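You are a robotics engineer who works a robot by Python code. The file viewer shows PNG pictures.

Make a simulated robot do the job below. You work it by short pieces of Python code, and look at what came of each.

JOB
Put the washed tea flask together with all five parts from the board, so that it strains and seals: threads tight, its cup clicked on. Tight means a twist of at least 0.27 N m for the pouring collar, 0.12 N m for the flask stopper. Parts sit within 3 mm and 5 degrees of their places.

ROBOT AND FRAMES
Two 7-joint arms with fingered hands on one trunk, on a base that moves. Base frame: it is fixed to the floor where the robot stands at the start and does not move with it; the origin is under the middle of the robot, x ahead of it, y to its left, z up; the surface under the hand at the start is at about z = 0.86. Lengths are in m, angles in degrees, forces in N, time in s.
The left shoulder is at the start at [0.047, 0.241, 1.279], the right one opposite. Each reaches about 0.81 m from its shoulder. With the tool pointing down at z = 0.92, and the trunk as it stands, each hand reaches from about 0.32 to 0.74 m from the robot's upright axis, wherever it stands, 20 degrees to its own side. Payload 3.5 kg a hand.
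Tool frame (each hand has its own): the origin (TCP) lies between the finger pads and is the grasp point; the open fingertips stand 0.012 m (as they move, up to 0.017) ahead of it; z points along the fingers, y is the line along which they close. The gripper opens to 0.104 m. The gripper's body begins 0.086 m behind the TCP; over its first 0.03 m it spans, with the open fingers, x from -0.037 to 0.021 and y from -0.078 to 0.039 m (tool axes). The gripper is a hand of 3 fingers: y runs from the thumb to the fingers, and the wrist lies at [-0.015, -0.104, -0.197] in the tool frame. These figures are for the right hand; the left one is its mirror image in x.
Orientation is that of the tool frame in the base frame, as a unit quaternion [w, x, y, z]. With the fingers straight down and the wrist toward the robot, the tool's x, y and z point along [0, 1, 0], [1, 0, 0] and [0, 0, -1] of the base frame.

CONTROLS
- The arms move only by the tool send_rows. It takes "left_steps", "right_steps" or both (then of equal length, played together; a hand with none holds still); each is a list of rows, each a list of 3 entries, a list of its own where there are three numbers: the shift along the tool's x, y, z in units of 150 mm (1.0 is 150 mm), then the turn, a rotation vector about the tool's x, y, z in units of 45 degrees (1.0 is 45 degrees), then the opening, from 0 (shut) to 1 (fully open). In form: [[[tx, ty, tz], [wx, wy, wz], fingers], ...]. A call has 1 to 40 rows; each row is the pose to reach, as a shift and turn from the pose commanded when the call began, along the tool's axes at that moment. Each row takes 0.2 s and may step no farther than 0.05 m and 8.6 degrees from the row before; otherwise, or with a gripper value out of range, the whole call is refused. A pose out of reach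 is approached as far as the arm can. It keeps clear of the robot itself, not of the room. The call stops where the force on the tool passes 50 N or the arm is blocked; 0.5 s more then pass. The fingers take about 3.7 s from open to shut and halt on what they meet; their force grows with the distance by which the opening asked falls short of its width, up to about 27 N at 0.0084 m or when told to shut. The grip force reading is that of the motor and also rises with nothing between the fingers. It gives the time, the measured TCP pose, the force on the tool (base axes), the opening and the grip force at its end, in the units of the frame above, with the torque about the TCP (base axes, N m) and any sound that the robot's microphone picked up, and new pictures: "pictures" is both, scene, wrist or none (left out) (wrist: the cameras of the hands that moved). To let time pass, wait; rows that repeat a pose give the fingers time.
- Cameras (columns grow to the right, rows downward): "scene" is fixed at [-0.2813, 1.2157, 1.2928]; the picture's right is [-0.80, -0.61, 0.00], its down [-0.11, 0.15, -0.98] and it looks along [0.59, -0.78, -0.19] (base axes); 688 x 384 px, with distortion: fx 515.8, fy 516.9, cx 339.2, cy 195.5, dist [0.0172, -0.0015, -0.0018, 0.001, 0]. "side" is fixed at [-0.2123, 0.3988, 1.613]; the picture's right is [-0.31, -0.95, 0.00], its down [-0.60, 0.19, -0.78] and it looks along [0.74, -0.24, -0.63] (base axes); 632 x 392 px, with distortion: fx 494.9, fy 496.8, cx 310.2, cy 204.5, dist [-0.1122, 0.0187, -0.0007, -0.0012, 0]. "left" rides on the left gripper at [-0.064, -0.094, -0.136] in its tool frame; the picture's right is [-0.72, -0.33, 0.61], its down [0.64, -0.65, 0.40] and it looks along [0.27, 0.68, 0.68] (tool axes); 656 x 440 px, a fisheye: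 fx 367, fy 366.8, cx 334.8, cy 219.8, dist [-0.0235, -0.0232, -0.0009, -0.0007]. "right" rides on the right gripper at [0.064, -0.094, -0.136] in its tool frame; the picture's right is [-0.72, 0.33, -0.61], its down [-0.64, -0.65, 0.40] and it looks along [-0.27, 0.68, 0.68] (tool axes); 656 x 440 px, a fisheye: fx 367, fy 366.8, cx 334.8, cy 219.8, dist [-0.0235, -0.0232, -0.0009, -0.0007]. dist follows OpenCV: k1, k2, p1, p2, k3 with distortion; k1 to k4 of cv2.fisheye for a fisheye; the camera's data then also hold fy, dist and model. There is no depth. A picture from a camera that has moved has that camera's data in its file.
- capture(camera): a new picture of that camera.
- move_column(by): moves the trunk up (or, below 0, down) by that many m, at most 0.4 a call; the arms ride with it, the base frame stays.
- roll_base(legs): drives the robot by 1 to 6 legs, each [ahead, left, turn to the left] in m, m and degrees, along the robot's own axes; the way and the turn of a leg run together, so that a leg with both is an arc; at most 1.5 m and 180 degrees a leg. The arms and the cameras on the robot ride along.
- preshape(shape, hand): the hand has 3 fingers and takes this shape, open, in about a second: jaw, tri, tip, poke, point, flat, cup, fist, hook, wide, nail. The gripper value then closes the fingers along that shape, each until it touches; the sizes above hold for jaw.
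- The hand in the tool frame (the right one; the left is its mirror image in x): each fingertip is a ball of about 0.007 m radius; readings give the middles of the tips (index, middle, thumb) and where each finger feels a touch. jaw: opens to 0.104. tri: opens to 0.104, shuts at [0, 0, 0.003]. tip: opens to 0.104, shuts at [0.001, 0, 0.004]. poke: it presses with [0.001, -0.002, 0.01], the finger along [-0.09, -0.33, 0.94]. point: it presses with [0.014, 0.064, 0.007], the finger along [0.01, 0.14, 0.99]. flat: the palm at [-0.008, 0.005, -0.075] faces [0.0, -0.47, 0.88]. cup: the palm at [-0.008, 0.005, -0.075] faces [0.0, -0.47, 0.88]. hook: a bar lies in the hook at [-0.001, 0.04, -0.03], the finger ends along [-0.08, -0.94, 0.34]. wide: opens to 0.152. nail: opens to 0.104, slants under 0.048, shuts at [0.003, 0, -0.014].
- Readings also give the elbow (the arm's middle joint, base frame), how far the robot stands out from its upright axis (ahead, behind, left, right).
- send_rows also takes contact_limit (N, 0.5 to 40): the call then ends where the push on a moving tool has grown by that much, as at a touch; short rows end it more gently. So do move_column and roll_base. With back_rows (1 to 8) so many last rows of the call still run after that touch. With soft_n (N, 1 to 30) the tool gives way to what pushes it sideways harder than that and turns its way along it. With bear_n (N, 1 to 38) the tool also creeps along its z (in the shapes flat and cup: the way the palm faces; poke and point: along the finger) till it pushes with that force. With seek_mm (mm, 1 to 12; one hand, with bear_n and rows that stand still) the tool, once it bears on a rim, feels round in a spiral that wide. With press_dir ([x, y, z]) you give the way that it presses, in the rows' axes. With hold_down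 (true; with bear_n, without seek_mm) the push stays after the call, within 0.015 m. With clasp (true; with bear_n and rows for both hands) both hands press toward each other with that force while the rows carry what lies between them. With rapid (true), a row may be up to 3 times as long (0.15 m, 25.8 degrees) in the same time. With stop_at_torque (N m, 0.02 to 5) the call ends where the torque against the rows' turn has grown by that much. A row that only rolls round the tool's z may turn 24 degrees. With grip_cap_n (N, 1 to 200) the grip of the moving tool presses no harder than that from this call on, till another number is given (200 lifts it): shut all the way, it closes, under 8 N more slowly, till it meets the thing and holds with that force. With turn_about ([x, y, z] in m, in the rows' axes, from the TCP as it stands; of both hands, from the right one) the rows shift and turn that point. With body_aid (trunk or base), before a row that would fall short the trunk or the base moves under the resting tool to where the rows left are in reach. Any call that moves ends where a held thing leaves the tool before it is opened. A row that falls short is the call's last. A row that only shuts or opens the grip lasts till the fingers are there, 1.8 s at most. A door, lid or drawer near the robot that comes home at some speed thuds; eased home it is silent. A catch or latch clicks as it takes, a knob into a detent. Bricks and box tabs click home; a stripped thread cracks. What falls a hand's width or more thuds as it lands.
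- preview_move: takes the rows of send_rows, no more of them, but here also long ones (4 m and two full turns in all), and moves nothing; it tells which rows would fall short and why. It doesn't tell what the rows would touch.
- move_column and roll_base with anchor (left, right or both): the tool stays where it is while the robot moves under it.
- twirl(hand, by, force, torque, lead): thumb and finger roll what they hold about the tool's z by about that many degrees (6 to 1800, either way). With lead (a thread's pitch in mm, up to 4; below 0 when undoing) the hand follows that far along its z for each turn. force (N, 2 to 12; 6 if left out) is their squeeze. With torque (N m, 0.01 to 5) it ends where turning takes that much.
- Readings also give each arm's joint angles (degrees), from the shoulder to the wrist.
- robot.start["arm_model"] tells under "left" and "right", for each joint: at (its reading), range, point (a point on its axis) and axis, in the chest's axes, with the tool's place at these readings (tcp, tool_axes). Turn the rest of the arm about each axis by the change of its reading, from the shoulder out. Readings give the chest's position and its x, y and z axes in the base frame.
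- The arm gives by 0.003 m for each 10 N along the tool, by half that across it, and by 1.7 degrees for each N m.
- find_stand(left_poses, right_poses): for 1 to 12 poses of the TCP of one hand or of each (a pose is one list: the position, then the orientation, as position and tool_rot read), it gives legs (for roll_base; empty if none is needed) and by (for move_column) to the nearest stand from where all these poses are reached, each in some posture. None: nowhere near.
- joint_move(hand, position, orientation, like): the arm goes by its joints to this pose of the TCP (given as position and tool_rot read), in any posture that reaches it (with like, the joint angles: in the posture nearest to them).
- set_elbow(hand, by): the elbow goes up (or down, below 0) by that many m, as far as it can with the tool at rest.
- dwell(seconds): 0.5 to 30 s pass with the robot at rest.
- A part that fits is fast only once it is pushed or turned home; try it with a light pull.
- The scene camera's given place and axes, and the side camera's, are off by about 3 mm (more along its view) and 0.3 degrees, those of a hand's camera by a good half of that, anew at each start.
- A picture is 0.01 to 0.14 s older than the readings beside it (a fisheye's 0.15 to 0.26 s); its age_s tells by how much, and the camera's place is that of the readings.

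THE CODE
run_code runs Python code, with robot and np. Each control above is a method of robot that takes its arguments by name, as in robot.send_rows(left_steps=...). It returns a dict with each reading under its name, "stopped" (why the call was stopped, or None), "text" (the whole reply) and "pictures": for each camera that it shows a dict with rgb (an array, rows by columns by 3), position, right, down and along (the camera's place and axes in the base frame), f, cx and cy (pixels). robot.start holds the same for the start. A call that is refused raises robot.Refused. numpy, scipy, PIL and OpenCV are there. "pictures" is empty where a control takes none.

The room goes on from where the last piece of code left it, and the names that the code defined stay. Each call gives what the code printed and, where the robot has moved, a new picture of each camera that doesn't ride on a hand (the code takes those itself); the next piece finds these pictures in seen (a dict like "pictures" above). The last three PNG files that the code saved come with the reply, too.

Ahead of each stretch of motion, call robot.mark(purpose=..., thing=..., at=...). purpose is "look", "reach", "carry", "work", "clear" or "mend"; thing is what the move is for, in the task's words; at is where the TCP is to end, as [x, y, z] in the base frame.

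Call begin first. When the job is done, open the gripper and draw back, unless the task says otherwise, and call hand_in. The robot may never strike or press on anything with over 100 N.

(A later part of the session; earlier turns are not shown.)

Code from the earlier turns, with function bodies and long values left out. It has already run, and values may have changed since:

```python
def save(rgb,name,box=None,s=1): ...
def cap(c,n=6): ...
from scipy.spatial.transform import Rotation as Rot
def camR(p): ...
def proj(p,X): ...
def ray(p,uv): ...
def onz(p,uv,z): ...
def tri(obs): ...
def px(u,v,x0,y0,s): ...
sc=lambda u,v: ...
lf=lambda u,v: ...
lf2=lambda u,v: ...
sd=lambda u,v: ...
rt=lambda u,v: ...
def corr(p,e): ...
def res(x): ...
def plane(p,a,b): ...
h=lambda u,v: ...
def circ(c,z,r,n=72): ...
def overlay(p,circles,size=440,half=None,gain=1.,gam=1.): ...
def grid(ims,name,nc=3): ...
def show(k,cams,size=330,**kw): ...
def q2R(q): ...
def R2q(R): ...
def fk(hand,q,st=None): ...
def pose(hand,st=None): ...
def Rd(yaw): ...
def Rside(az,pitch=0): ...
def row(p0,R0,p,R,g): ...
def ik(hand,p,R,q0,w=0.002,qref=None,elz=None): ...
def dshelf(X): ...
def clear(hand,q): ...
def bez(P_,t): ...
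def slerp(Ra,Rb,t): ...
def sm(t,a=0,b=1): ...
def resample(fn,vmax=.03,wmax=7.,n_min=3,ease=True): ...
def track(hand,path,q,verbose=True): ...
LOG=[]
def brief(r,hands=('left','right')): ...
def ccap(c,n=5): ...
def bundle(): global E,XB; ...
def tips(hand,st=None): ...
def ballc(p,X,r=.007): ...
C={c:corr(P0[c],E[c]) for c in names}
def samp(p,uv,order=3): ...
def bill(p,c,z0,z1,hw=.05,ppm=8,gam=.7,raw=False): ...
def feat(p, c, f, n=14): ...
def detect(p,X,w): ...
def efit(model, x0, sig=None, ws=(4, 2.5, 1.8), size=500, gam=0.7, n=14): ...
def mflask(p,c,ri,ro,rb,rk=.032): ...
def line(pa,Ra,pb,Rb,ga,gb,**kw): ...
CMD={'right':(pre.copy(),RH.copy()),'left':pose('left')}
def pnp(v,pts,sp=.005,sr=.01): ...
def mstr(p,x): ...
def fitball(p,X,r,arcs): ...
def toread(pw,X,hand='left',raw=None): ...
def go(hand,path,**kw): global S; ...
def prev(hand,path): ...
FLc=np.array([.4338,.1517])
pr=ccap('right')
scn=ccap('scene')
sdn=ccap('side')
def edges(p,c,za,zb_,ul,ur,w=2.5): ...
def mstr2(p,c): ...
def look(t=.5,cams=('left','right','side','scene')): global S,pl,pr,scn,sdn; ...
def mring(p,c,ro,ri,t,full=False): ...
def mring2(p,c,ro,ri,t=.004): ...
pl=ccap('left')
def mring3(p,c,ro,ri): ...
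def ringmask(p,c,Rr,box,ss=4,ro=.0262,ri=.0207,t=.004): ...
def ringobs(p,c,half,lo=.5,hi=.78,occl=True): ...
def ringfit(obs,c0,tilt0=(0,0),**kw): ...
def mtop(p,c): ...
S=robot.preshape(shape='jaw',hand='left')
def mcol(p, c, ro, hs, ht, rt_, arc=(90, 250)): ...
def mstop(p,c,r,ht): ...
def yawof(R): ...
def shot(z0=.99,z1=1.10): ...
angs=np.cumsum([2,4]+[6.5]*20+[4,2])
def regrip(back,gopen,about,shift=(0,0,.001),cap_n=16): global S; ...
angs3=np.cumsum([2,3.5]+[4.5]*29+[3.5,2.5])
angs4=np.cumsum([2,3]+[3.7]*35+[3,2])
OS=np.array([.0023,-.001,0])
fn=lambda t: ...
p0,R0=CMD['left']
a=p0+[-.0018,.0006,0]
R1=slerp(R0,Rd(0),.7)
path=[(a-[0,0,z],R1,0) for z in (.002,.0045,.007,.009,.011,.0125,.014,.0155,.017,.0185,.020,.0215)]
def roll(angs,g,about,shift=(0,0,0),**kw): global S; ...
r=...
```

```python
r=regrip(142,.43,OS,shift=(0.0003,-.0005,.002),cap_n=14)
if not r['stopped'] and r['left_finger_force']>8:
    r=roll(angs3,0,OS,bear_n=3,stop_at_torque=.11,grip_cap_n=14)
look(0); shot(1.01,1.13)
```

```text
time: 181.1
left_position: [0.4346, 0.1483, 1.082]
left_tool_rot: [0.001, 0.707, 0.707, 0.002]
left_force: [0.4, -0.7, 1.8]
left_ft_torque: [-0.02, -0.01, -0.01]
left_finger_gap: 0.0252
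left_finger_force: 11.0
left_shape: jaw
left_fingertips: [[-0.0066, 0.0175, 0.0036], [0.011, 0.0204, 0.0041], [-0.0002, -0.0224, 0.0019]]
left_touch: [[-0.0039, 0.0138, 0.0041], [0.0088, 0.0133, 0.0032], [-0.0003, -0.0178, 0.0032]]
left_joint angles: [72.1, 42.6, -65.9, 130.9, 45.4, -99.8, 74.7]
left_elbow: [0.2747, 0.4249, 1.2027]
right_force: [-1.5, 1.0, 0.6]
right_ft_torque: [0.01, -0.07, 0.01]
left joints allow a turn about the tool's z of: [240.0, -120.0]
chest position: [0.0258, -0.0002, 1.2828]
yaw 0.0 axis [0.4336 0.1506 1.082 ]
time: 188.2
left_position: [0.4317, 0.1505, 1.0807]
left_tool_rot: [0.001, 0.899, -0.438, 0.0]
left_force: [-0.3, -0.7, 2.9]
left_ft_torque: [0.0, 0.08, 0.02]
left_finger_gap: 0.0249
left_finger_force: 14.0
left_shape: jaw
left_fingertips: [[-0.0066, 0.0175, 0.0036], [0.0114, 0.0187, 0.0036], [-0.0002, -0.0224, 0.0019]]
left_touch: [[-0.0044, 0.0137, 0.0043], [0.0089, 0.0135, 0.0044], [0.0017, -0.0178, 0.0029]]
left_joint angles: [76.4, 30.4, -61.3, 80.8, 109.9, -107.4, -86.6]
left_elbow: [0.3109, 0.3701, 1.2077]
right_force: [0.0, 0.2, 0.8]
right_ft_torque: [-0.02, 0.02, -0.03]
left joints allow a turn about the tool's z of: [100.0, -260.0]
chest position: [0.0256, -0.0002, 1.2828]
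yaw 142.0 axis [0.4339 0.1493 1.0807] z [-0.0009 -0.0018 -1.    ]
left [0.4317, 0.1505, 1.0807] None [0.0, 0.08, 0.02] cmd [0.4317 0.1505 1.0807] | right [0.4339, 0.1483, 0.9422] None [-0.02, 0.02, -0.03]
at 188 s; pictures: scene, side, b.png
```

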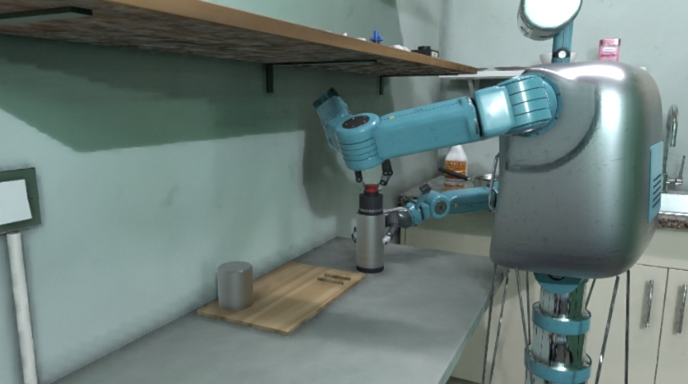

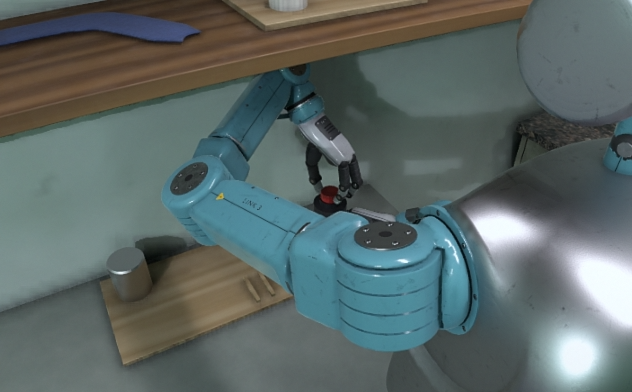

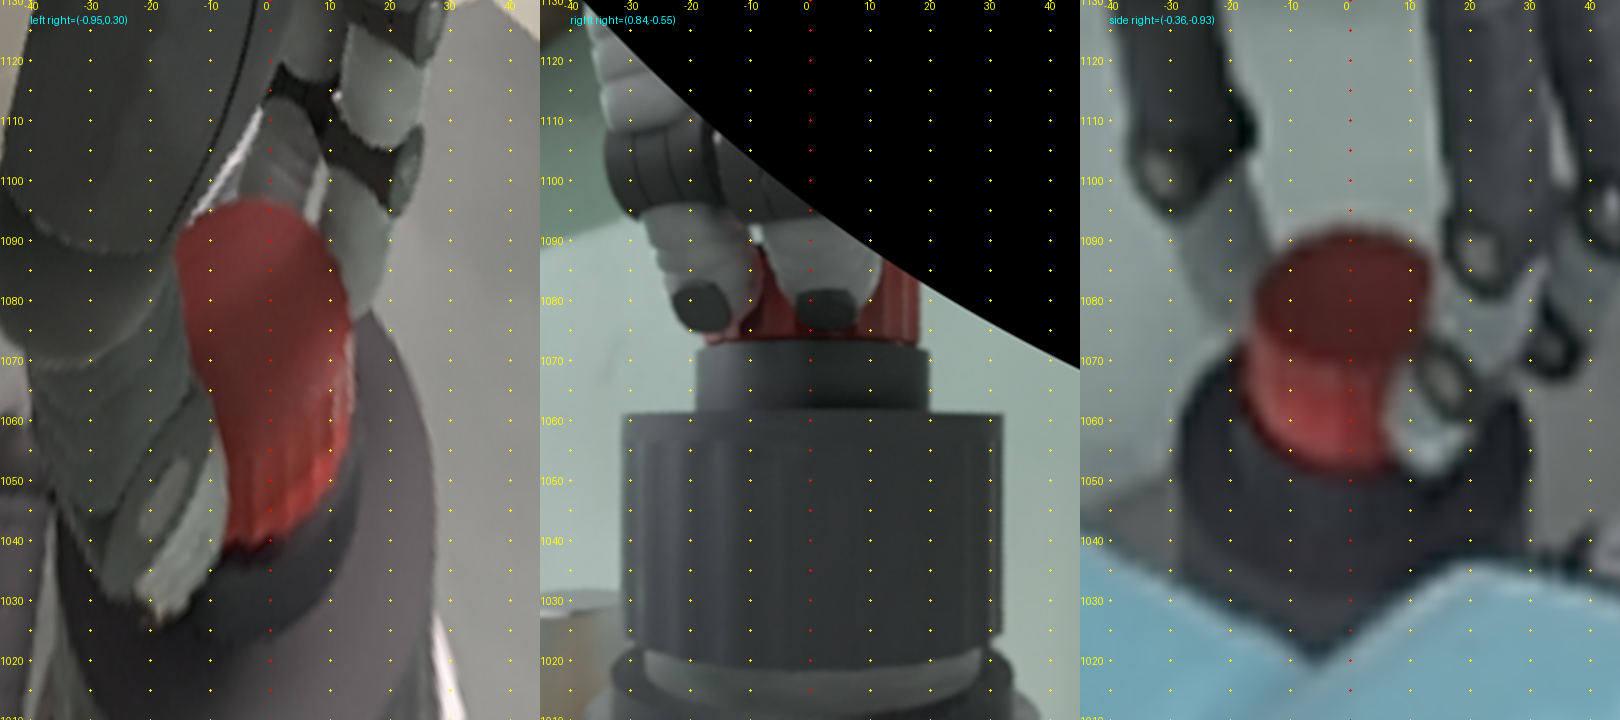

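```python
r=regrip(142,.43,OS,shift=(0.0008,0,0),cap_n=16)
if not r['stopped'] and r['left_finger_force']>8:
    r=roll(angs4,0,OS,bear_n=3,stop_at_torque=.10,grip_cap_n=16)
look(0); shot(1.01,1.13)
```

```text
time: 193.7
left_position: [0.4376, 0.1473, 1.0792]
left_tool_rot: [0.001, 0.708, 0.706, -0.002]
left_force: [0.2, -0.5, 0.7]
left_ft_torque: [0.0, 0.02, -0.05]
left_finger_gap: 0.0255
left_finger_force: 11.0
left_shape: jaw
left_fingertips: [[-0.0061, 0.0191, 0.0042], [0.0116, 0.0189, 0.0038], [-0.0002, -0.0224, 0.0019]]
left_touch: [[-0.0043, 0.015, 0.0042], [0.0084, 0.0149, 0.0039], [0.0013, -0.018, 0.003]]
left_joint angles: [73.2, 43.1, -67.6, 130.5, 46.0, -98.2, 75.3]
left_elbow: [0.2724, 0.4257, 1.2061]
right_force: [-0.1, 1.7, 0.7]
right_ft_torque: [0.0, 0.05, 0.03]
left joints allow a turn about the tool's z of: [240.0, -120.0]
chest position: [0.0257, -0.0002, 1.283]
yaw 0.2 axis [0.4366 0.1496 1.0792]
time: 201.5
left_position: [0.4326, 0.1488, 1.0783]
left_tool_rot: [0.0, 0.981, -0.195, 0.001]
left_force: [-0.1, 0.6, 0.2]
left_ft_torque: [-0.02, -0.04, 0.0]
left_finger_gap: 0.0264
left_finger_force: 15.9
left_shape: jaw
left_fingertips: [[-0.0047, 0.0186, 0.003], [0.0116, 0.0189, 0.0038], [-0.0014, -0.0225, 0.0024]]
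left_touch: [[-0.0036, 0.0151, 0.0037], [0.0079, 0.0157, 0.0061], [0.0, -0.0176, 0.0028]]
left_joint angles: [73.5, 40.5, -60.7, 93.3, 108.0, -88.8, -61.6]
left_elbow: [0.2818, 0.4166, 1.2078]
right_force: [0.6, -0.3, -0.8]
right_ft_torque: [-0.08, 0.02, -0.01]
left joints allow a turn about the tool's z of: [120.0, -210.0]
chest position: [0.0257, -0.0003, 1.2829]
stopped in row 32 (left hand): the torque grew by the amount asked; the commanded pose is now the measured one
yaw 112.5 axis [0.4351 0.1488 1.0783] z [ 0.002  -0.0004 -1.    ]
left [0.4326, 0.1488, 1.0783] None [-0.02, -0.04, 0.0] cmd [0.4326 0.1488 1.0783] | right [0.4341, 0.1481, 0.9421] None [-0.08, 0.02, -0.01]
at 201 s; pictures: scene, side, b.png
```

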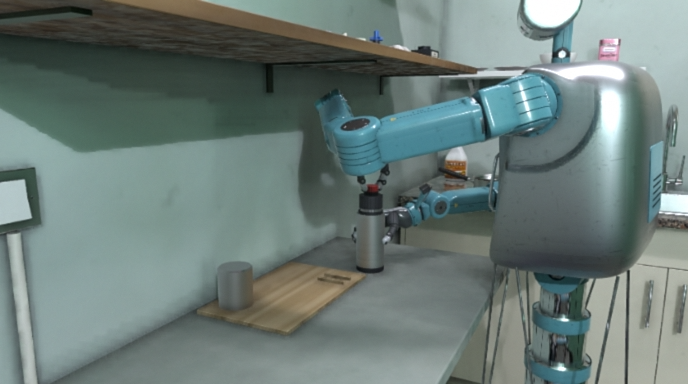

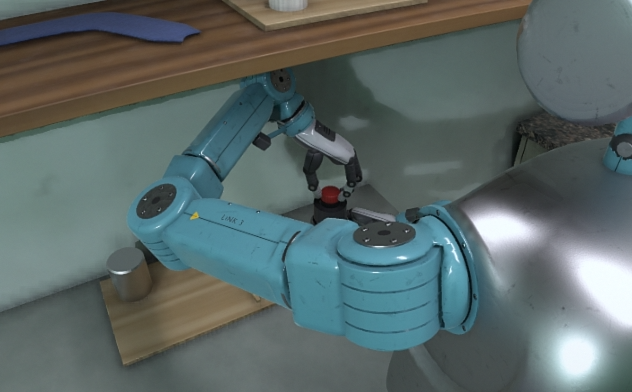

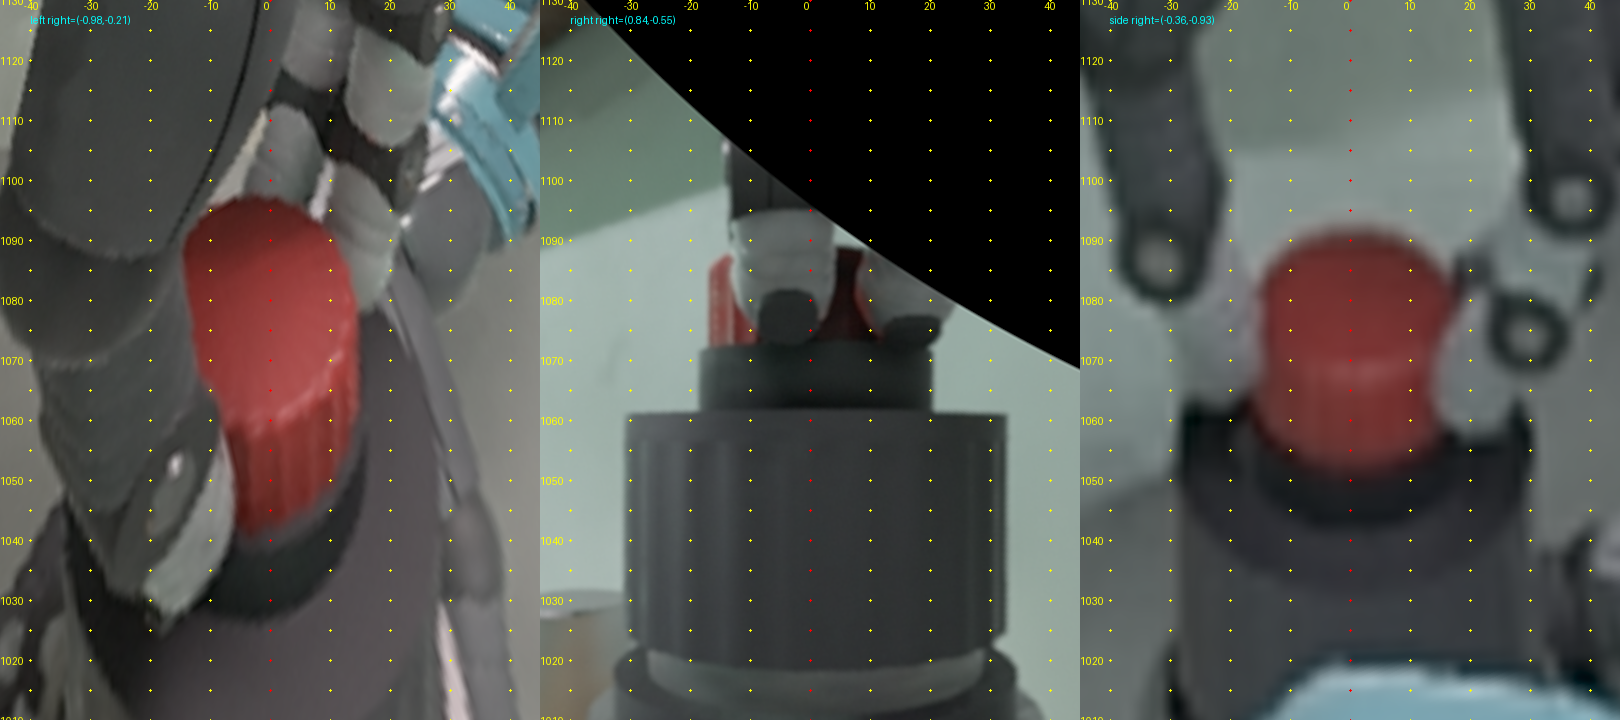

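```python
r=regrip(40,.40,OS,shift=(0,0.0003,.0022),cap_n=18)
if not r['stopped'] and r['left_finger_force']>8:
    r=roll(np.arange(1,9.1,1),0,OS,stop_at_torque=.19,grip_cap_n=18)
look(0); shot(1.01,1.13)
```

```text
time: 205.2
left_position: [0.4335, 0.1483, 1.0806]
left_tool_rot: [0.001, 0.989, 0.15, 0.0]
left_force: [-0.2, 0.2, -0.3]
left_ft_torque: [0.01, 0.0, -0.06]
left_finger_gap: 0.0266
left_finger_force: 12.3
left_shape: jaw
left_fingertips: [[-0.0059, 0.0191, 0.0033], [0.0116, 0.0189, 0.0038], [-0.0004, -0.0217, 0.0028]]
left_touch: [[-0.0036, 0.0146, 0.0031], [0.0084, 0.0146, 0.0038], [0.0014, -0.0168, 0.0029]]
left_joint angles: [69.9, 51.2, -59.7, 112.5, 90.5, -69.9, -17.2]
left_elbow: [0.2416, 0.4625, 1.2055]
right_force: [0.4, 0.8, 0.0]
right_ft_torque: [-0.06, 0.01, -0.02]
left joints allow a turn about the tool's z of: [160.0, -170.0]
chest position: [0.0258, -0.0002, 1.283]
yaw 72.8 axis [0.4354 0.1499 1.0806]
time: 208.2
left_position: [0.4338, 0.1486, 1.0808]
left_tool_rot: [0.002, 0.997, 0.076, 0.002]
left_force: [-0.3, -0.2, -0.4]
left_ft_torque: [-0.02, -0.01, 0.14]
left_finger_gap: 0.0249
left_finger_force: 17.8
left_shape: jaw
left_fingertips: [[-0.006, 0.019, 0.0042], [0.0118, 0.0177, 0.0034], [-0.0017, -0.0226, 0.0034]]
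left_touch: [[-0.0036, 0.0144, 0.0041], [0.0094, 0.0138, 0.0043], [0.0003, -0.0167, 0.0036]]
left_joint angles: [70.1, 49.4, -59.1, 108.6, 95.7, -72.8, -28.2]
left_elbow: [0.2519, 0.4538, 1.2059]
right_force: [-0.3, 0.8, 1.1]
right_ft_torque: [-0.01, -0.01, -0.13]
left joints allow a turn about the tool's z of: [160.0, -200.0]
chest position: [0.0257, -0.0002, 1.283]
yaw 81.3 axis [0.4359 0.1499 1.0808] z [ 0.0043 -0.0037 -1.    ]
left [0.4338, 0.1486, 1.0808] None [-0.02, -0.01, 0.14] cmd [0.4338 0.1486 1.0808] | right [0.4342, 0.1481, 0.942] None [-0.01, -0.01, -0.13]
at 208 s; pictures: scene, side, b.png
```

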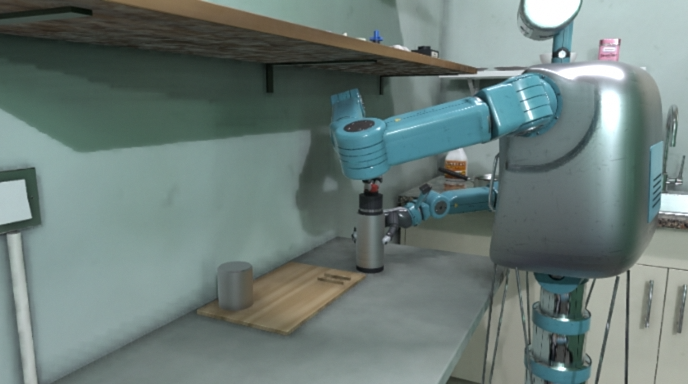

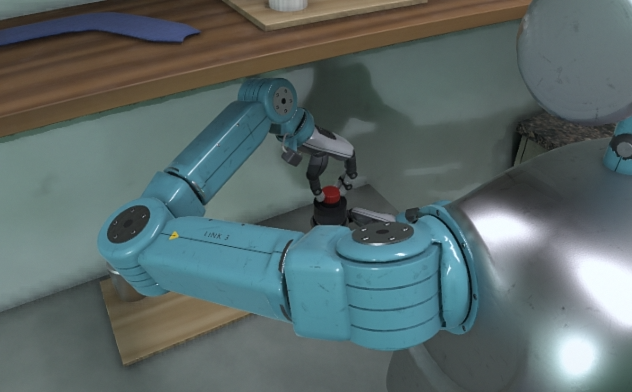

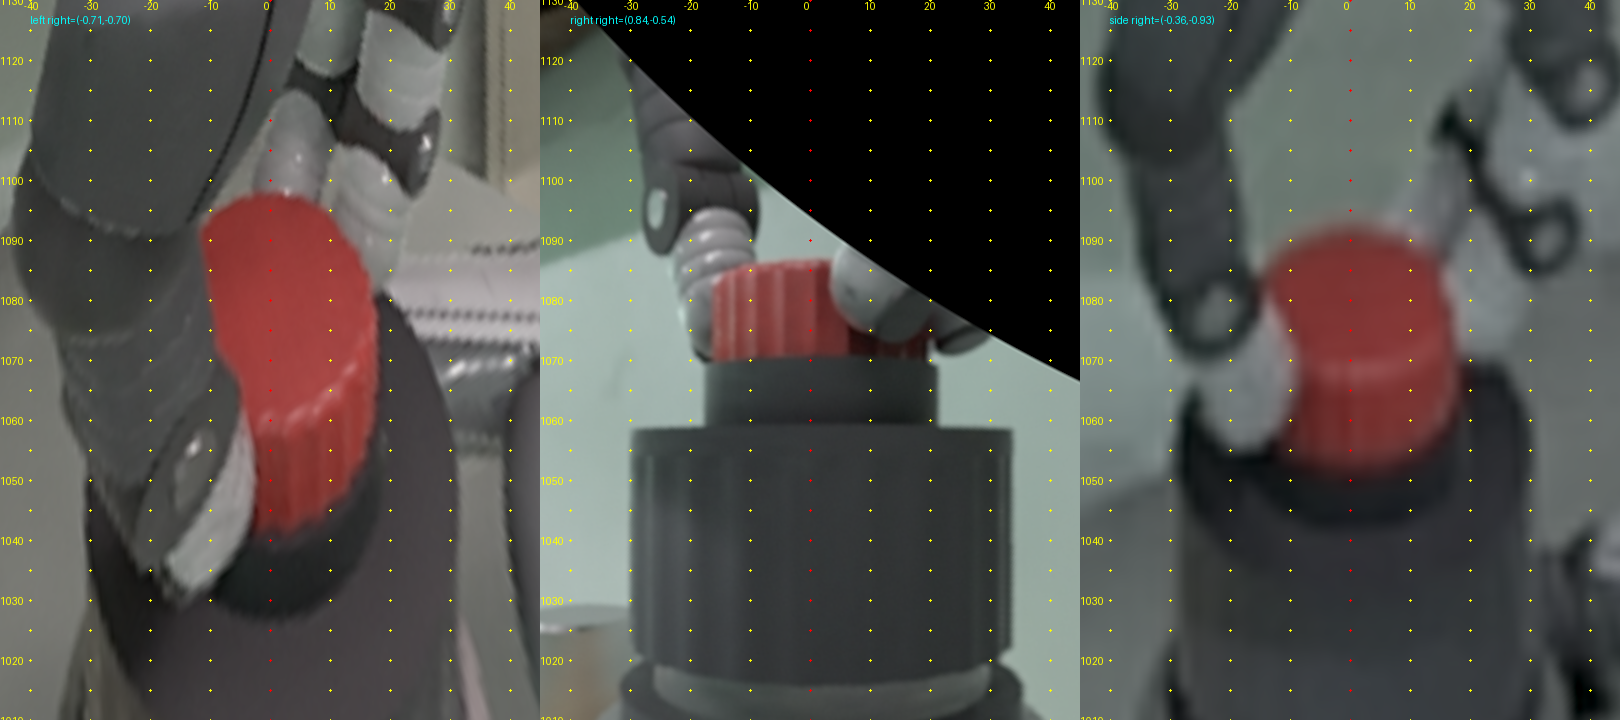

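```python
r=roll([1,2,3,4],0,OS,stop_at_torque=.12,grip_cap_n=18)
```

```text
time: 209.3
left_position: [0.4336, 0.1485, 1.0805]
left_tool_rot: [-0.001, 0.999, 0.041, 0.002]
left_force: [-0.8, 0.6, 2.6]
left_ft_torque: [0.02, -0.04, 0.16]
left_finger_gap: 0.0249
left_finger_force: 18.2
left_shape: jaw
left_fingertips: [[-0.0047, 0.0194, 0.0041], [0.0118, 0.0177, 0.0034], [-0.0007, -0.0218, 0.0035]]
left_touch: [[-0.0038, 0.0145, 0.0043], [0.01, 0.0138, 0.0051], [0.001, -0.0169, 0.0026]]
left_joint angles: [70.4, 48.3, -59.0, 106.6, 97.7, -74.8, -32.9]
left_elbow: [0.2523, 0.4494, 1.2067]
right_force: [0.7, 0.1, 1.9]
right_ft_torque: [-0.03, 0.0, -0.14]
left joints allow a turn about the tool's z of: [150.0, -180.0]
chest position: [0.0255, -0.0002, 1.283]
yaw 85.3 axis [0.4358 0.1497 1.0805] z [ 0.0039  0.0022 -1.    ]
at 209 s; pictures: scene, side
```

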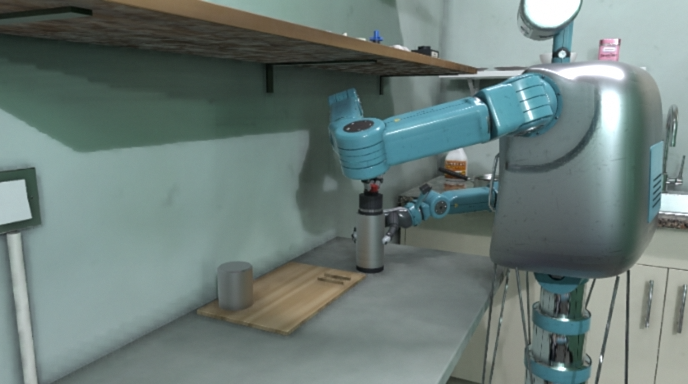

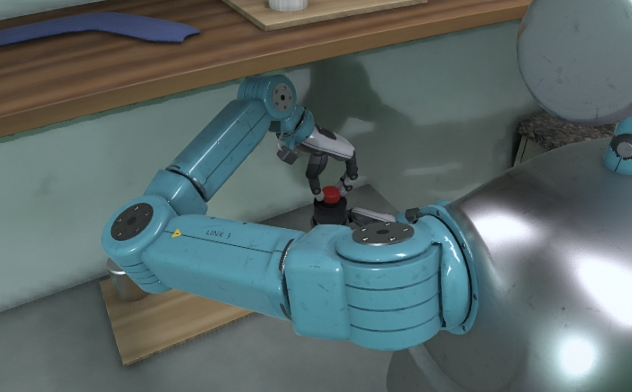

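```python
r=roll([1,2,3,4,5],0,OS,shift=(0,0,.0005),stop_at_torque=.11,grip_cap_n=20)
```

```text
time: 210.5
left_position: [0.4353, 0.1485, 1.0807]
left_tool_rot: [0.0, 1.0, -0.001, 0.002]
left_force: [-0.3, -0.8, 0.3]
left_ft_torque: [-0.03, -0.03, 0.18]
left_finger_gap: 0.0244
left_finger_force: 20.0
left_shape: jaw
left_fingertips: [[-0.0062, 0.0193, 0.0041], [0.0118, 0.0177, 0.0034], [-0.0007, -0.0218, 0.0035]]
left_touch: [[-0.0047, 0.0153, 0.0039], [0.0098, 0.0151, 0.0041], [0.0011, -0.0166, 0.0032]]
left_joint angles: [71.6, 47.6, -60.1, 104.3, 100.8, -76.2, -38.6]
left_elbow: [0.2559, 0.4463, 1.2108]
right_force: [-0.3, 0.5, 0.6]
right_ft_torque: [-0.04, -0.07, -0.23]
left joints allow a turn about the tool's z of: [150.0, -210.0]
chest position: [0.0258, -0.0002, 1.2825]
yaw 90.1 axis [0.4376 0.1495 1.0807] z [ 0.004 -0.    -1.   ]
at 210 s; pictures: scene, side
```

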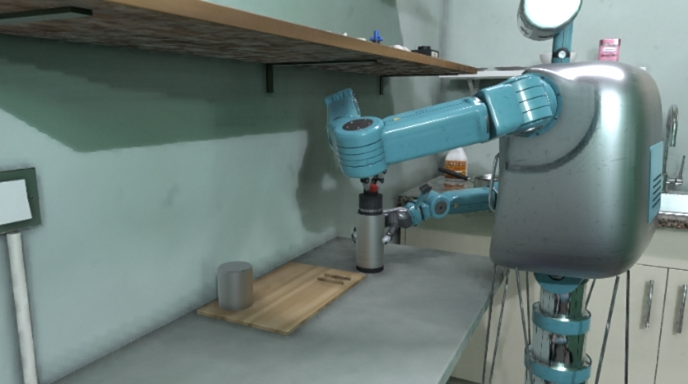

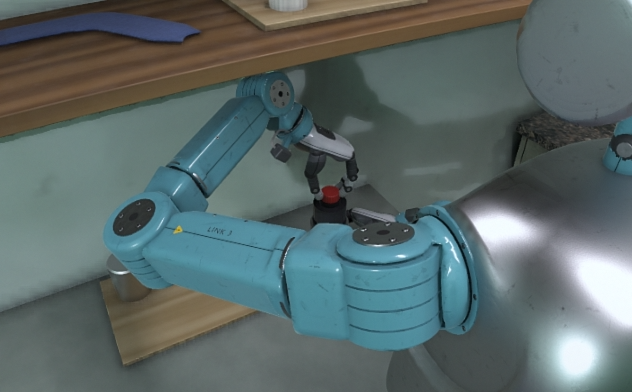

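```python
def Rc(yaw,t=35): return Rd(yaw)@Rot.from_euler('y',-t,degrees=True).as_matrix()
def mcup(p,c,r,ht,arcs=((90,270),)): return [(p,c,('c',ht-.002,r-.001,*a)) for a in arcs]
x,ims=efit(lambda x:mcup(C['left'],[x[0],x[1],.871],*x[2:4])+mcup(C['right'],[x[0],x[1],.871],*x[2:4])+mcup(scn,[x[0],x[1],.871],*x[2:4])+[(scn,[x[0],x[1],.871],f) for f in (('s',.01,.07,x[2],1),('s',.01,.07,x[2],-1),('c',0,x[2],-80,80))],[.511,.534,.0355,.081],size=400)
grid(ims,'a.png',3); CU=x[:2].copy()
p0,R0=CMD['left']; gC=np.r_[CU,.921]; RC1=Rc(-55); preC=gC+[0,0,.03]-RC1[:,2]*.035
p1=p0+[0,0,.016]
fn=lambda t:(bez([p1,p1+[0,0,.025],p1+[0,.14,.02],preC+[-.06,-.06,.11],preC],t),slerp(R0,Rd(90),min(1,t*5))@Rd(90).T@Rc(90-145*sm(t,0,1),35*sm(t,.3,1)),.45+.5*t)
pathA=resample(fn,vmax=.03,wmax=8)
o=track('left',pathA,np.array(S['left_joint angles'])); q=o[-1][0]
tgt=np.array([.435,.150,1.143])
fn2=lambda t:(bez([gC,gC+[-.01,0,.12],tgt+[0,.24,.004],tgt+[0,.08,.006],tgt],t),Rc(-55+60*sm(t,.1,1)),0)
pathB=resample(fn2,vmax=.032); print()
o=track('left',[(gC,RC1)]+pathB,q)
prev('left',pathA[::2]+[(gC,RC1,.9)]+pathB[::2]+[(tgt,Rc(5),0),(tgt-[0,0,.085],Rc(5),0)])
```

```text
fit [0.5128 0.5338 0.0359 0.0828] rms 0.28 sd mm [0.1887 0.1678 0.1311 0.2305]
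[0.435 0.153 1.103] [ 74.  48. -59. 104. 102. -78. -35.] 0.0 el [0.26 0.45 1.22] wr [0.45 0.26 1.3 ] 0.03
[0.435 0.163 1.107] [ 74.  51. -59. 107. 101. -76. -31.] 0.0 el [0.25 0.46 1.22] wr [0.44 0.27 1.3 ] 0.026
[0.435 0.18  1.11 ] [ 73.  55. -58. 110.  98. -74. -24.] 0.0 el [0.23 0.47 1.23] wr [0.42 0.28 1.31] 0.023
[0.436 0.197 1.111] [ 73.  59. -58. 113.  95. -71. -17.] 0.0 el [0.22 0.49 1.23] wr [0.41 0.3  1.31] 0.022
[0.436 0.214 1.111] [ 72.  63. -57. 116.  92. -69.  -9.] 0.0 el [0.2  0.5  1.23] wr [0.39 0.31 1.31] 0.022
[0.436 0.232 1.11 ] [ 71.  66. -57. 118.  89. -68.  -2.] 0.0 el [0.18 0.51 1.24] wr [0.38 0.32 1.31] 0.023
[0.437 0.249 1.109] [ 70.  70. -57. 120.  86. -66.   5.] 0.0 el [0.17 0.51 1.24] wr [0.37 0.33 1.31] 0.024
[0.437 0.268 1.107] [ 69.  73. -57. 120.  84. -65.  12.] 0.0 el [0.15 0.52 1.25] wr [0.37 0.35 1.3 ] 0.026
[0.438 0.286 1.105] [ 68.  76. -57. 121.  82. -63.  18.] 0.0 el [0.14 0.53 1.25] wr [0.36 0.36 1.3 ] 0.029
[0.439 0.304 1.102] [ 67.  79. -57. 121.  80. -62.  25.] 0.0 el [0.13 0.53 1.26] wr [0.35 0.37 1.3 ] 0.033
[0.44  0.323 1.099] [ 66.  82. -57. 121.  79. -59.  31.] 0.0 el [0.11 0.54 1.26] wr [0.35 0.39 1.29] 0.038
[0.442 0.342 1.095] [ 65.  85. -58. 121.  77. -57.  37.] 0.0 el [0.1  0.54 1.27] wr [0.34 0.4  1.29] 0.044
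[0.443 0.362 1.091] [ 63.  88. -59. 120.  75. -54.  44.] 0.0 el [0.08 0.54 1.28] wr [0.34 0.42 1.28] 0.051
[0.445 0.382 1.085] [ 62.  90. -60. 119.  73. -51.  51.] 0.0 el [0.07 0.54 1.28] wr [0.33 0.43 1.27] 0.057
[0.448 0.403 1.079] [ 61.  92. -62. 118.  70. -47.  59.] 0.0 el [0.06 0.54 1.29] wr [0.32 0.45 1.26] 0.063
[0.451 0.424 1.071] [ 60.  94. -64. 117.  67. -44.  67.] 0.0 el [0.06 0.54 1.29] wr [0.32 0.46 1.25] 0.071
[0.455 0.446 1.062] [ 59.  95. -66. 116.  62. -40.  76.] 0.0 el [0.05 0.54 1.29] wr [0.32 0.47 1.23] 0.081
[0.461 0.47  1.05 ] [ 58.  96. -69. 113.  55. -37.  87.] 0.0 el [0.05 0.54 1.29] wr [0.31 0.48 1.22] 0.092
[0.468 0.494 1.035] [ 57.  95. -72. 110.  48. -34.  98.] 0.0 el [0.05 0.54 1.29] wr [0.31 0.5  1.2 ] 0.105
[0.477 0.516 1.017] [ 56.  93. -74. 105.  42. -31. 107.] 0.0 el [0.06 0.54 1.28] wr [0.32 0.51 1.17] 0.117
[0.486 0.532 0.999] [ 55.  90. -75. 101.  38. -29. 112.] 0.0 el [0.07 0.54 1.27] wr [0.32 0.52 1.15] 0.126
[0.493 0.541 0.986] [ 54.  88. -76.  97.  36. -27. 114.] 0.0 el [0.08 0.54 1.26] wr [0.33 0.53 1.14] 0.132
[0.496 0.545 0.98 ] [ 54.  87. -76.  95.  36. -26. 113.] 0.0 el [0.08 0.54 1.26] wr [0.33 0.53 1.13] 0.135

[0.513 0.534 0.921] [ 47.  78. -75.  86.  24. -24. 124.] 0.0 el [0.11 0.53 1.22] wr [0.35 0.52 1.07] 0.142
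[0.512 0.533 0.931] [ 48.  79. -75.  88.  26. -25. 122.] 0.0 el [0.11 0.53 1.23] wr [0.35 0.52 1.08] 0.14
[0.509 0.53  0.952] [ 50.  82. -74.  92.  29. -27. 119.] 0.0 el [0.1  0.54 1.24] wr [0.35 0.52 1.1 ] 0.137
[0.503 0.52  0.981] [ 52.  86. -73.  98.  33. -31. 117.] 0.0 el [0.09 0.54 1.25] wr [0.34 0.51 1.13] 0.135
[0.495 0.505 1.008] [ 54.  89. -72. 104.  36. -33. 114.] 0.0 el [0.08 0.54 1.27] wr [0.33 0.5  1.16] 0.123
[0.488 0.486 1.032] [ 55.  92. -70. 109.  41. -35. 109.] 0.0 el [0.07 0.54 1.28] wr [0.32 0.49 1.19] 0.111
[0.48  0.464 1.054] [ 56.  94. -68. 114.  45. -36. 104.] 0.0 el [0.06 0.54 1.29] wr [0.32 0.48 1.21] 0.099
[0.472 0.44  1.073] [ 57.  96. -66. 117.  51. -36.  99.] 0.0 el [0.05 0.54 1.29] wr [0.31 0.46 1.23] 0.088
[0.465 0.414 1.089] [ 58.  96. -64. 121.  56. -37.  92.] 0.0 el [0.05 0.54 1.3 ] wr [0.31 0.45 1.24] 0.076
[0.458 0.387 1.104] [ 59.  96. -62. 123.  62. -38.  86.] 0.0 el [0.05 0.54 1.3 ] wr [0.3  0.44 1.26] 0.067
[0.452 0.358 1.116] [ 60.  95. -60. 125.  67. -39.  80.] 0.0 el [0.05 0.54 1.29] wr [0.3  0.43 1.27] 0.057
[0.447 0.328 1.125] [ 61.  93. -59. 127.  71. -41.  75.] 0.0 el [0.06 0.54 1.29] wr [0.31 0.41 1.28] 0.05
[0.443 0.298 1.133] [ 62.  90. -57. 128.  75. -44.  71.] 0.0 el [0.07 0.54 1.28] wr [0.31 0.39 1.29] 0.044
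[0.44  0.267 1.139] [ 64.  86. -56. 129.  77. -46.  68.] 0.0 el [0.09 0.54 1.27] wr [0.32 0.38 1.29] 0.038
[0.437 0.236 1.143] [ 65.  81. -56. 129.  78. -49.  66.] 0.0 el [0.11 0.53 1.26] wr [0.33 0.35 1.3 ] 0.034
[0.436 0.204 1.144] [ 67.  76. -56. 129.  77. -52.  66.] 0.0 el [0.14 0.53 1.25] wr [0.33 0.33 1.3 ] 0.033
[0.435 0.177 1.144] [ 68.  71. -57. 129.  75. -54.  67.] 0.0 el [0.16 0.52 1.24] wr [0.34 0.31 1.3 ] 0.033
[0.435 0.159 1.144] [ 69.  68. -57. 129.  73. -56.  69.] 0.0 el [0.18 0.51 1.24] wr [0.34 0.29 1.3 ] 0.033
[0.435 0.15  1.143] [ 69.  66. -58. 130.  71. -57.  71.] 0.0 el [0.18 0.51 1.23] wr [0.34 0.28 1.3 ] 0.034
every row is in reach
left fingertips at the last pose, as now bent (base frame): [[0.452, 0.141, 1.058], [0.452, 0.156, 1.048], [0.411, 0.151, 1.055]]
at 210 s; pictures: scene, side, a.png
```

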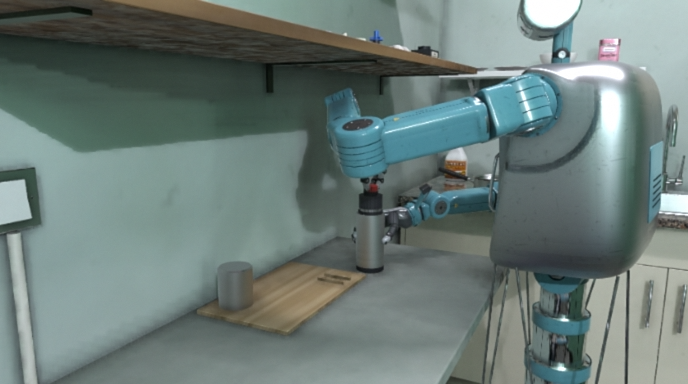

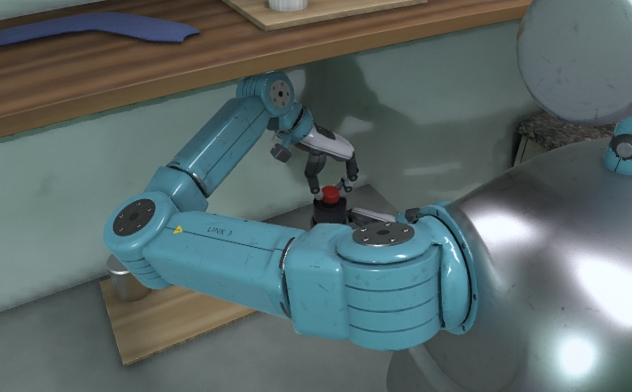

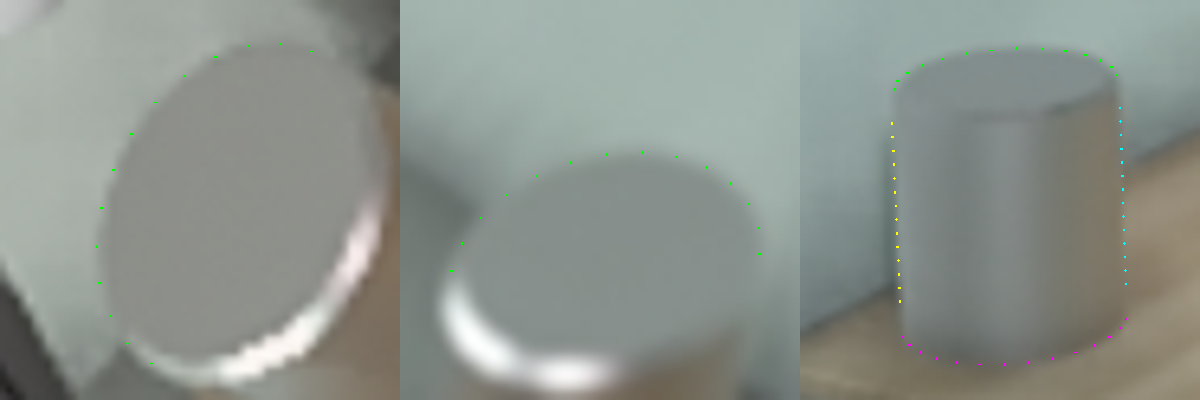

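```python
robot.mark(purpose='clear',thing='flask stopper',at=p1.tolist())
r=go('left',[(p0,R0,.42),(p0+[0,0,.006],R0,.44),(p1,R0,.45)])
robot.mark(purpose='reach',thing='flask cup',at=preC.tolist())
r=go('left',pathA)
look(.5); save(pl['rgb'],'a.png',None,2)
grid([bill(p,FLc,.99,1.10,hw=.045,ppm=6) for p in (pr,sdn,scn)],'b.png',3)
grid([bill(p,CU,.82,1.02,hw=.06,ppm=4) for p in (pl,scn)],'c.png',2)
```

```text
time: 212.5
left_position: [0.4314, 0.1478, 1.0951]
left_tool_rot: [0.001, 1.0, -0.003, 0.002]
left_force: [-0.1, -0.2, -0.9]
left_ft_torque: [0.02, 0.03, 0.01]
left_finger_gap: 0.0461
left_finger_force: 0.0
left_shape: jaw
left_fingertips: [[-0.0061, 0.0302, 0.0039], [0.0104, 0.0296, 0.0035], [0.0001, -0.0306, 0.0032]]
left_joint angles: [73.2, 47.3, -59.3, 104.4, 102.0, -77.9, -37.7]
left_elbow: [0.2591, 0.443, 1.2126]
right_force: [0.1, 0.2, 0.5]
right_ft_torque: [-0.03, 0.04, -0.01]
left joints allow a turn about the tool's z of: [150.0, -210.0]
chest position: [0.0259, -0.0002, 1.2825]
err mm [-3.9 -0.7 -1.6] deg [-0.11  0.   -0.23]
time: 217.5
left_position: [0.4968, 0.5451, 0.978]
left_tool_rot: [0.285, 0.291, 0.909, -0.092]
left_force: [0.0, 0.4, 0.1]
left_ft_torque: [0.04, -0.03, -0.04]
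left_finger_gap: 0.0969
left_finger_force: 0.1
left_shape: jaw
left_fingertips: [[-0.0059, 0.0553, 0.0049], [0.0107, 0.055, 0.0039], [0.0003, -0.0573, 0.0017]]
left_joint angles: [48.2, 86.8, -70.3, 94.5, 37.0, -26.0, 112.0]
left_elbow: [0.0827, 0.5395, 1.255]
right_force: [0.6, -0.4, 0.4]
right_ft_torque: [-0.06, 0.01, 0.01]
left joints allow a turn about the tool's z of: [20.0, -120.0]
chest position: [0.026, -0.0002, 1.2825]
err mm [ 0.4157 -0.2251 -1.6703] deg [ 0.03  0.18 -0.53]
left [0.4968, 0.5448, 0.9782] [-0.12, -0.08, 0.14] [0.01, 0.02, 0.0] cmd [0.4964 0.5453 0.9797] | right [0.4339, 0.1485, 0.9408] [0.51, -0.63, -0.06] [-0.07, -0.07, -0.01]
at 218 s; pictures: scene, side, a.png, b.png, c.png
```

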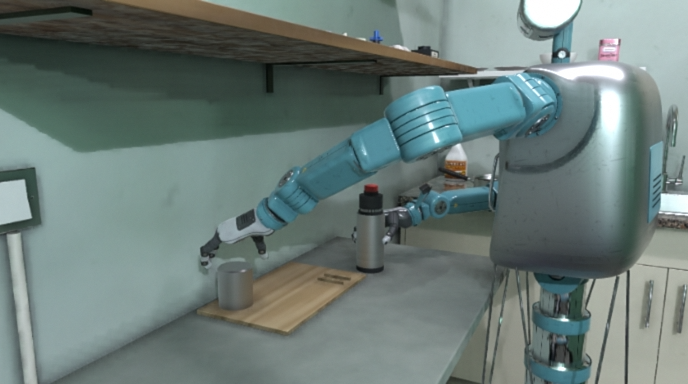

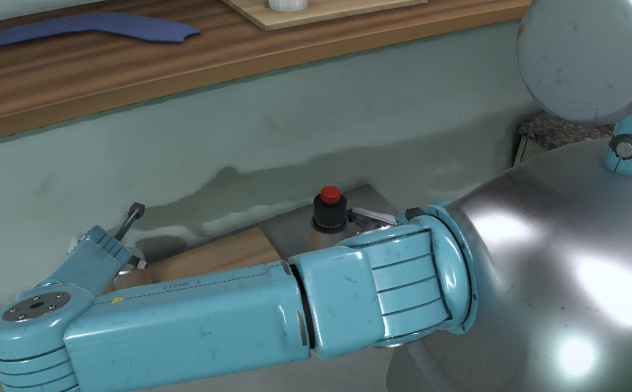

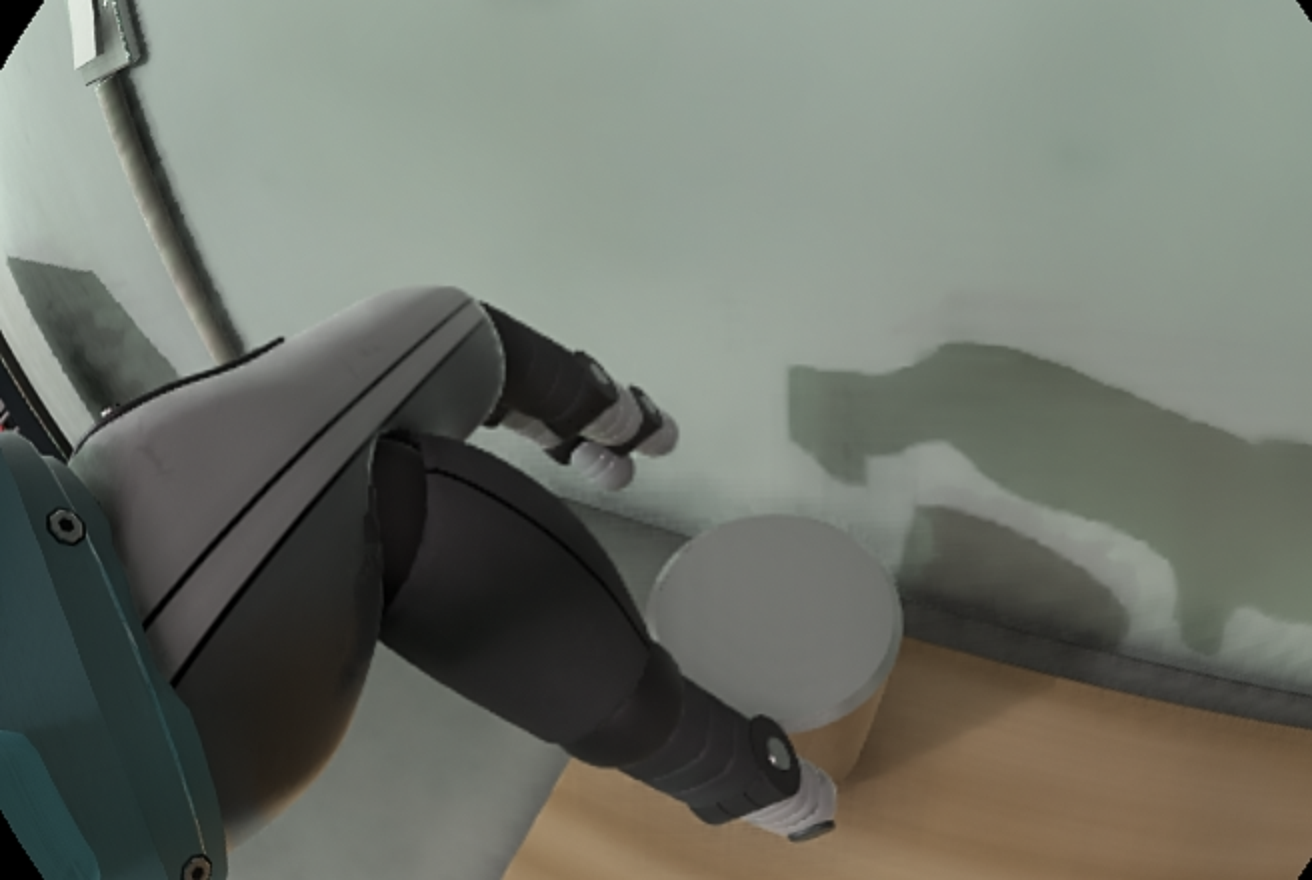

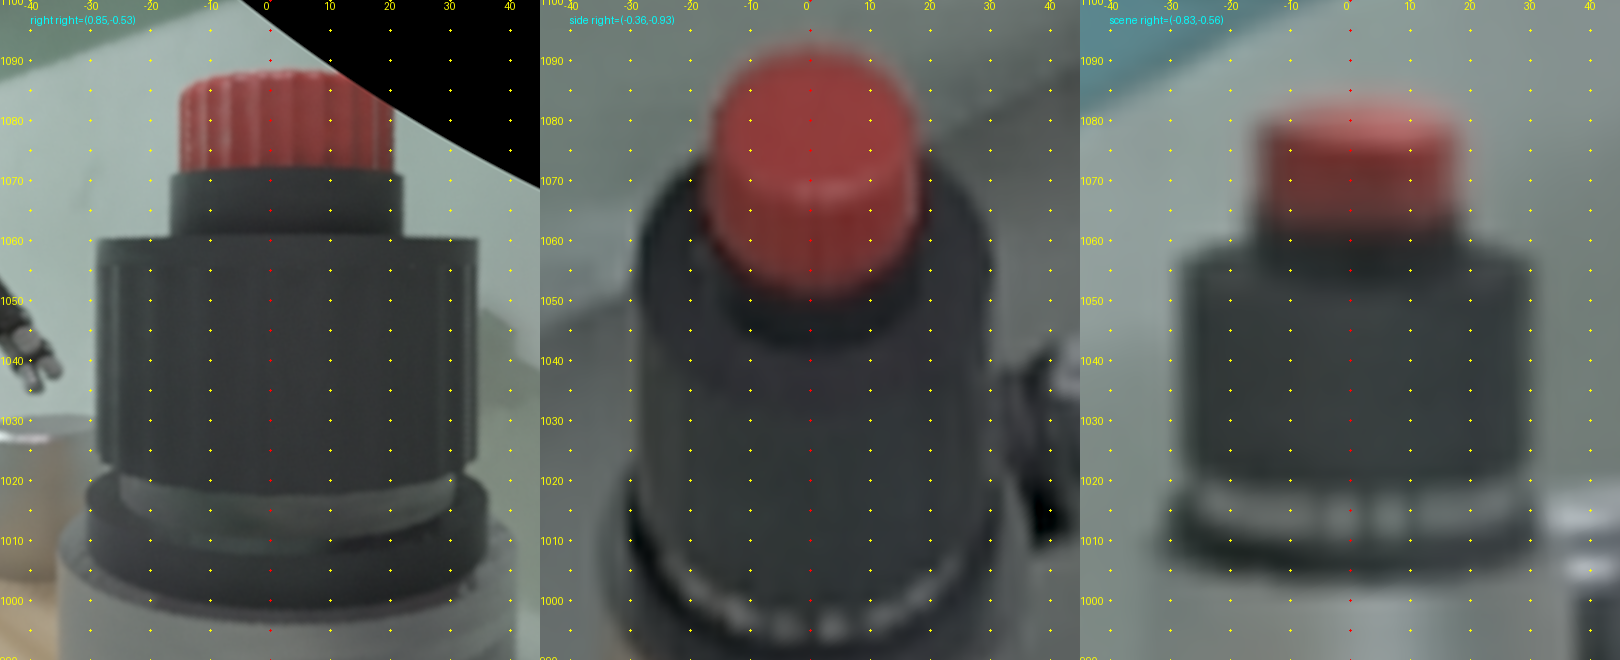

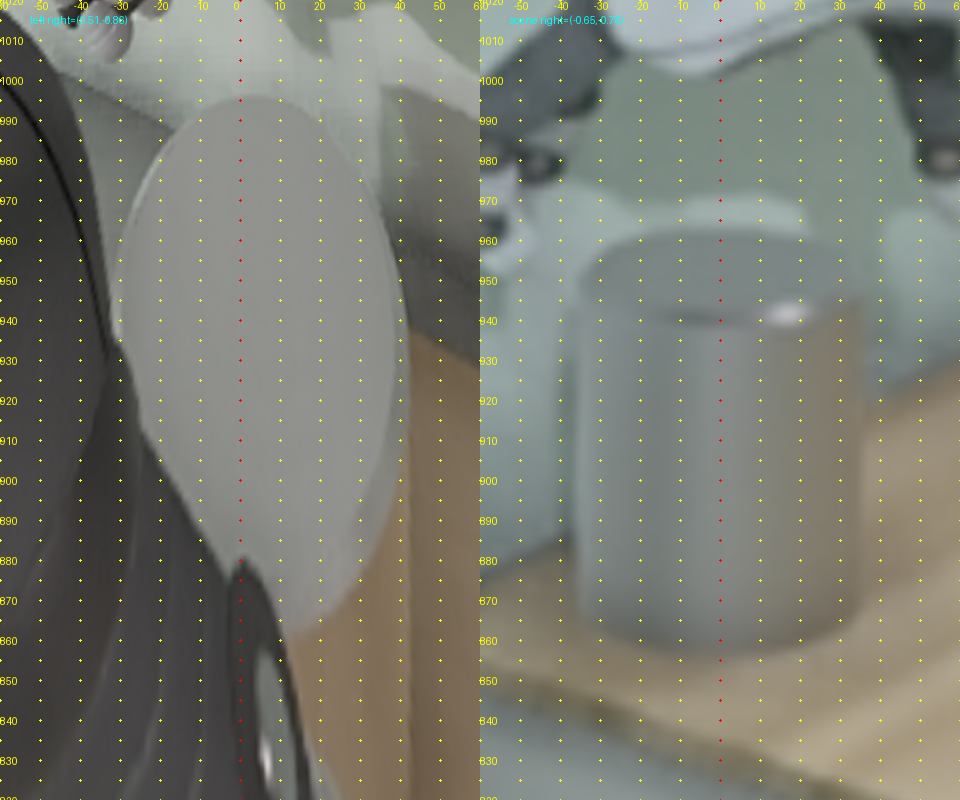

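```python
def mcup2(p,c,rf): return [(p,c,('c',0,rf,130,230)),(p,c,('c',-.003,.0359,40,100)),(p,c,('s',-.015,-.07,.0359,1)),(p,c,('c',0,rf,30,100)),(p,c,('c',-.003,.0359,265,285))]
x,ims=efit(lambda x:mcup2(pl,x[:3],x[3]),[.5105,.530,.9525,.0335],sig=[.005,.005,.002,.002],size=600)
T=tips('left')
grid(ims+[overlay(p,[ballc(p,X,.007) for X in T]+[circ(CU,.951,.0359,40)],600) for p in (scn,pr)],'a.png',3)
```

```text
fit [0.5122 0.5304 0.9514 0.0344] rms 0.45 sd mm [0.1917 0.0675 0.4204 0.1404]
at 218 s; pictures: a.png
```

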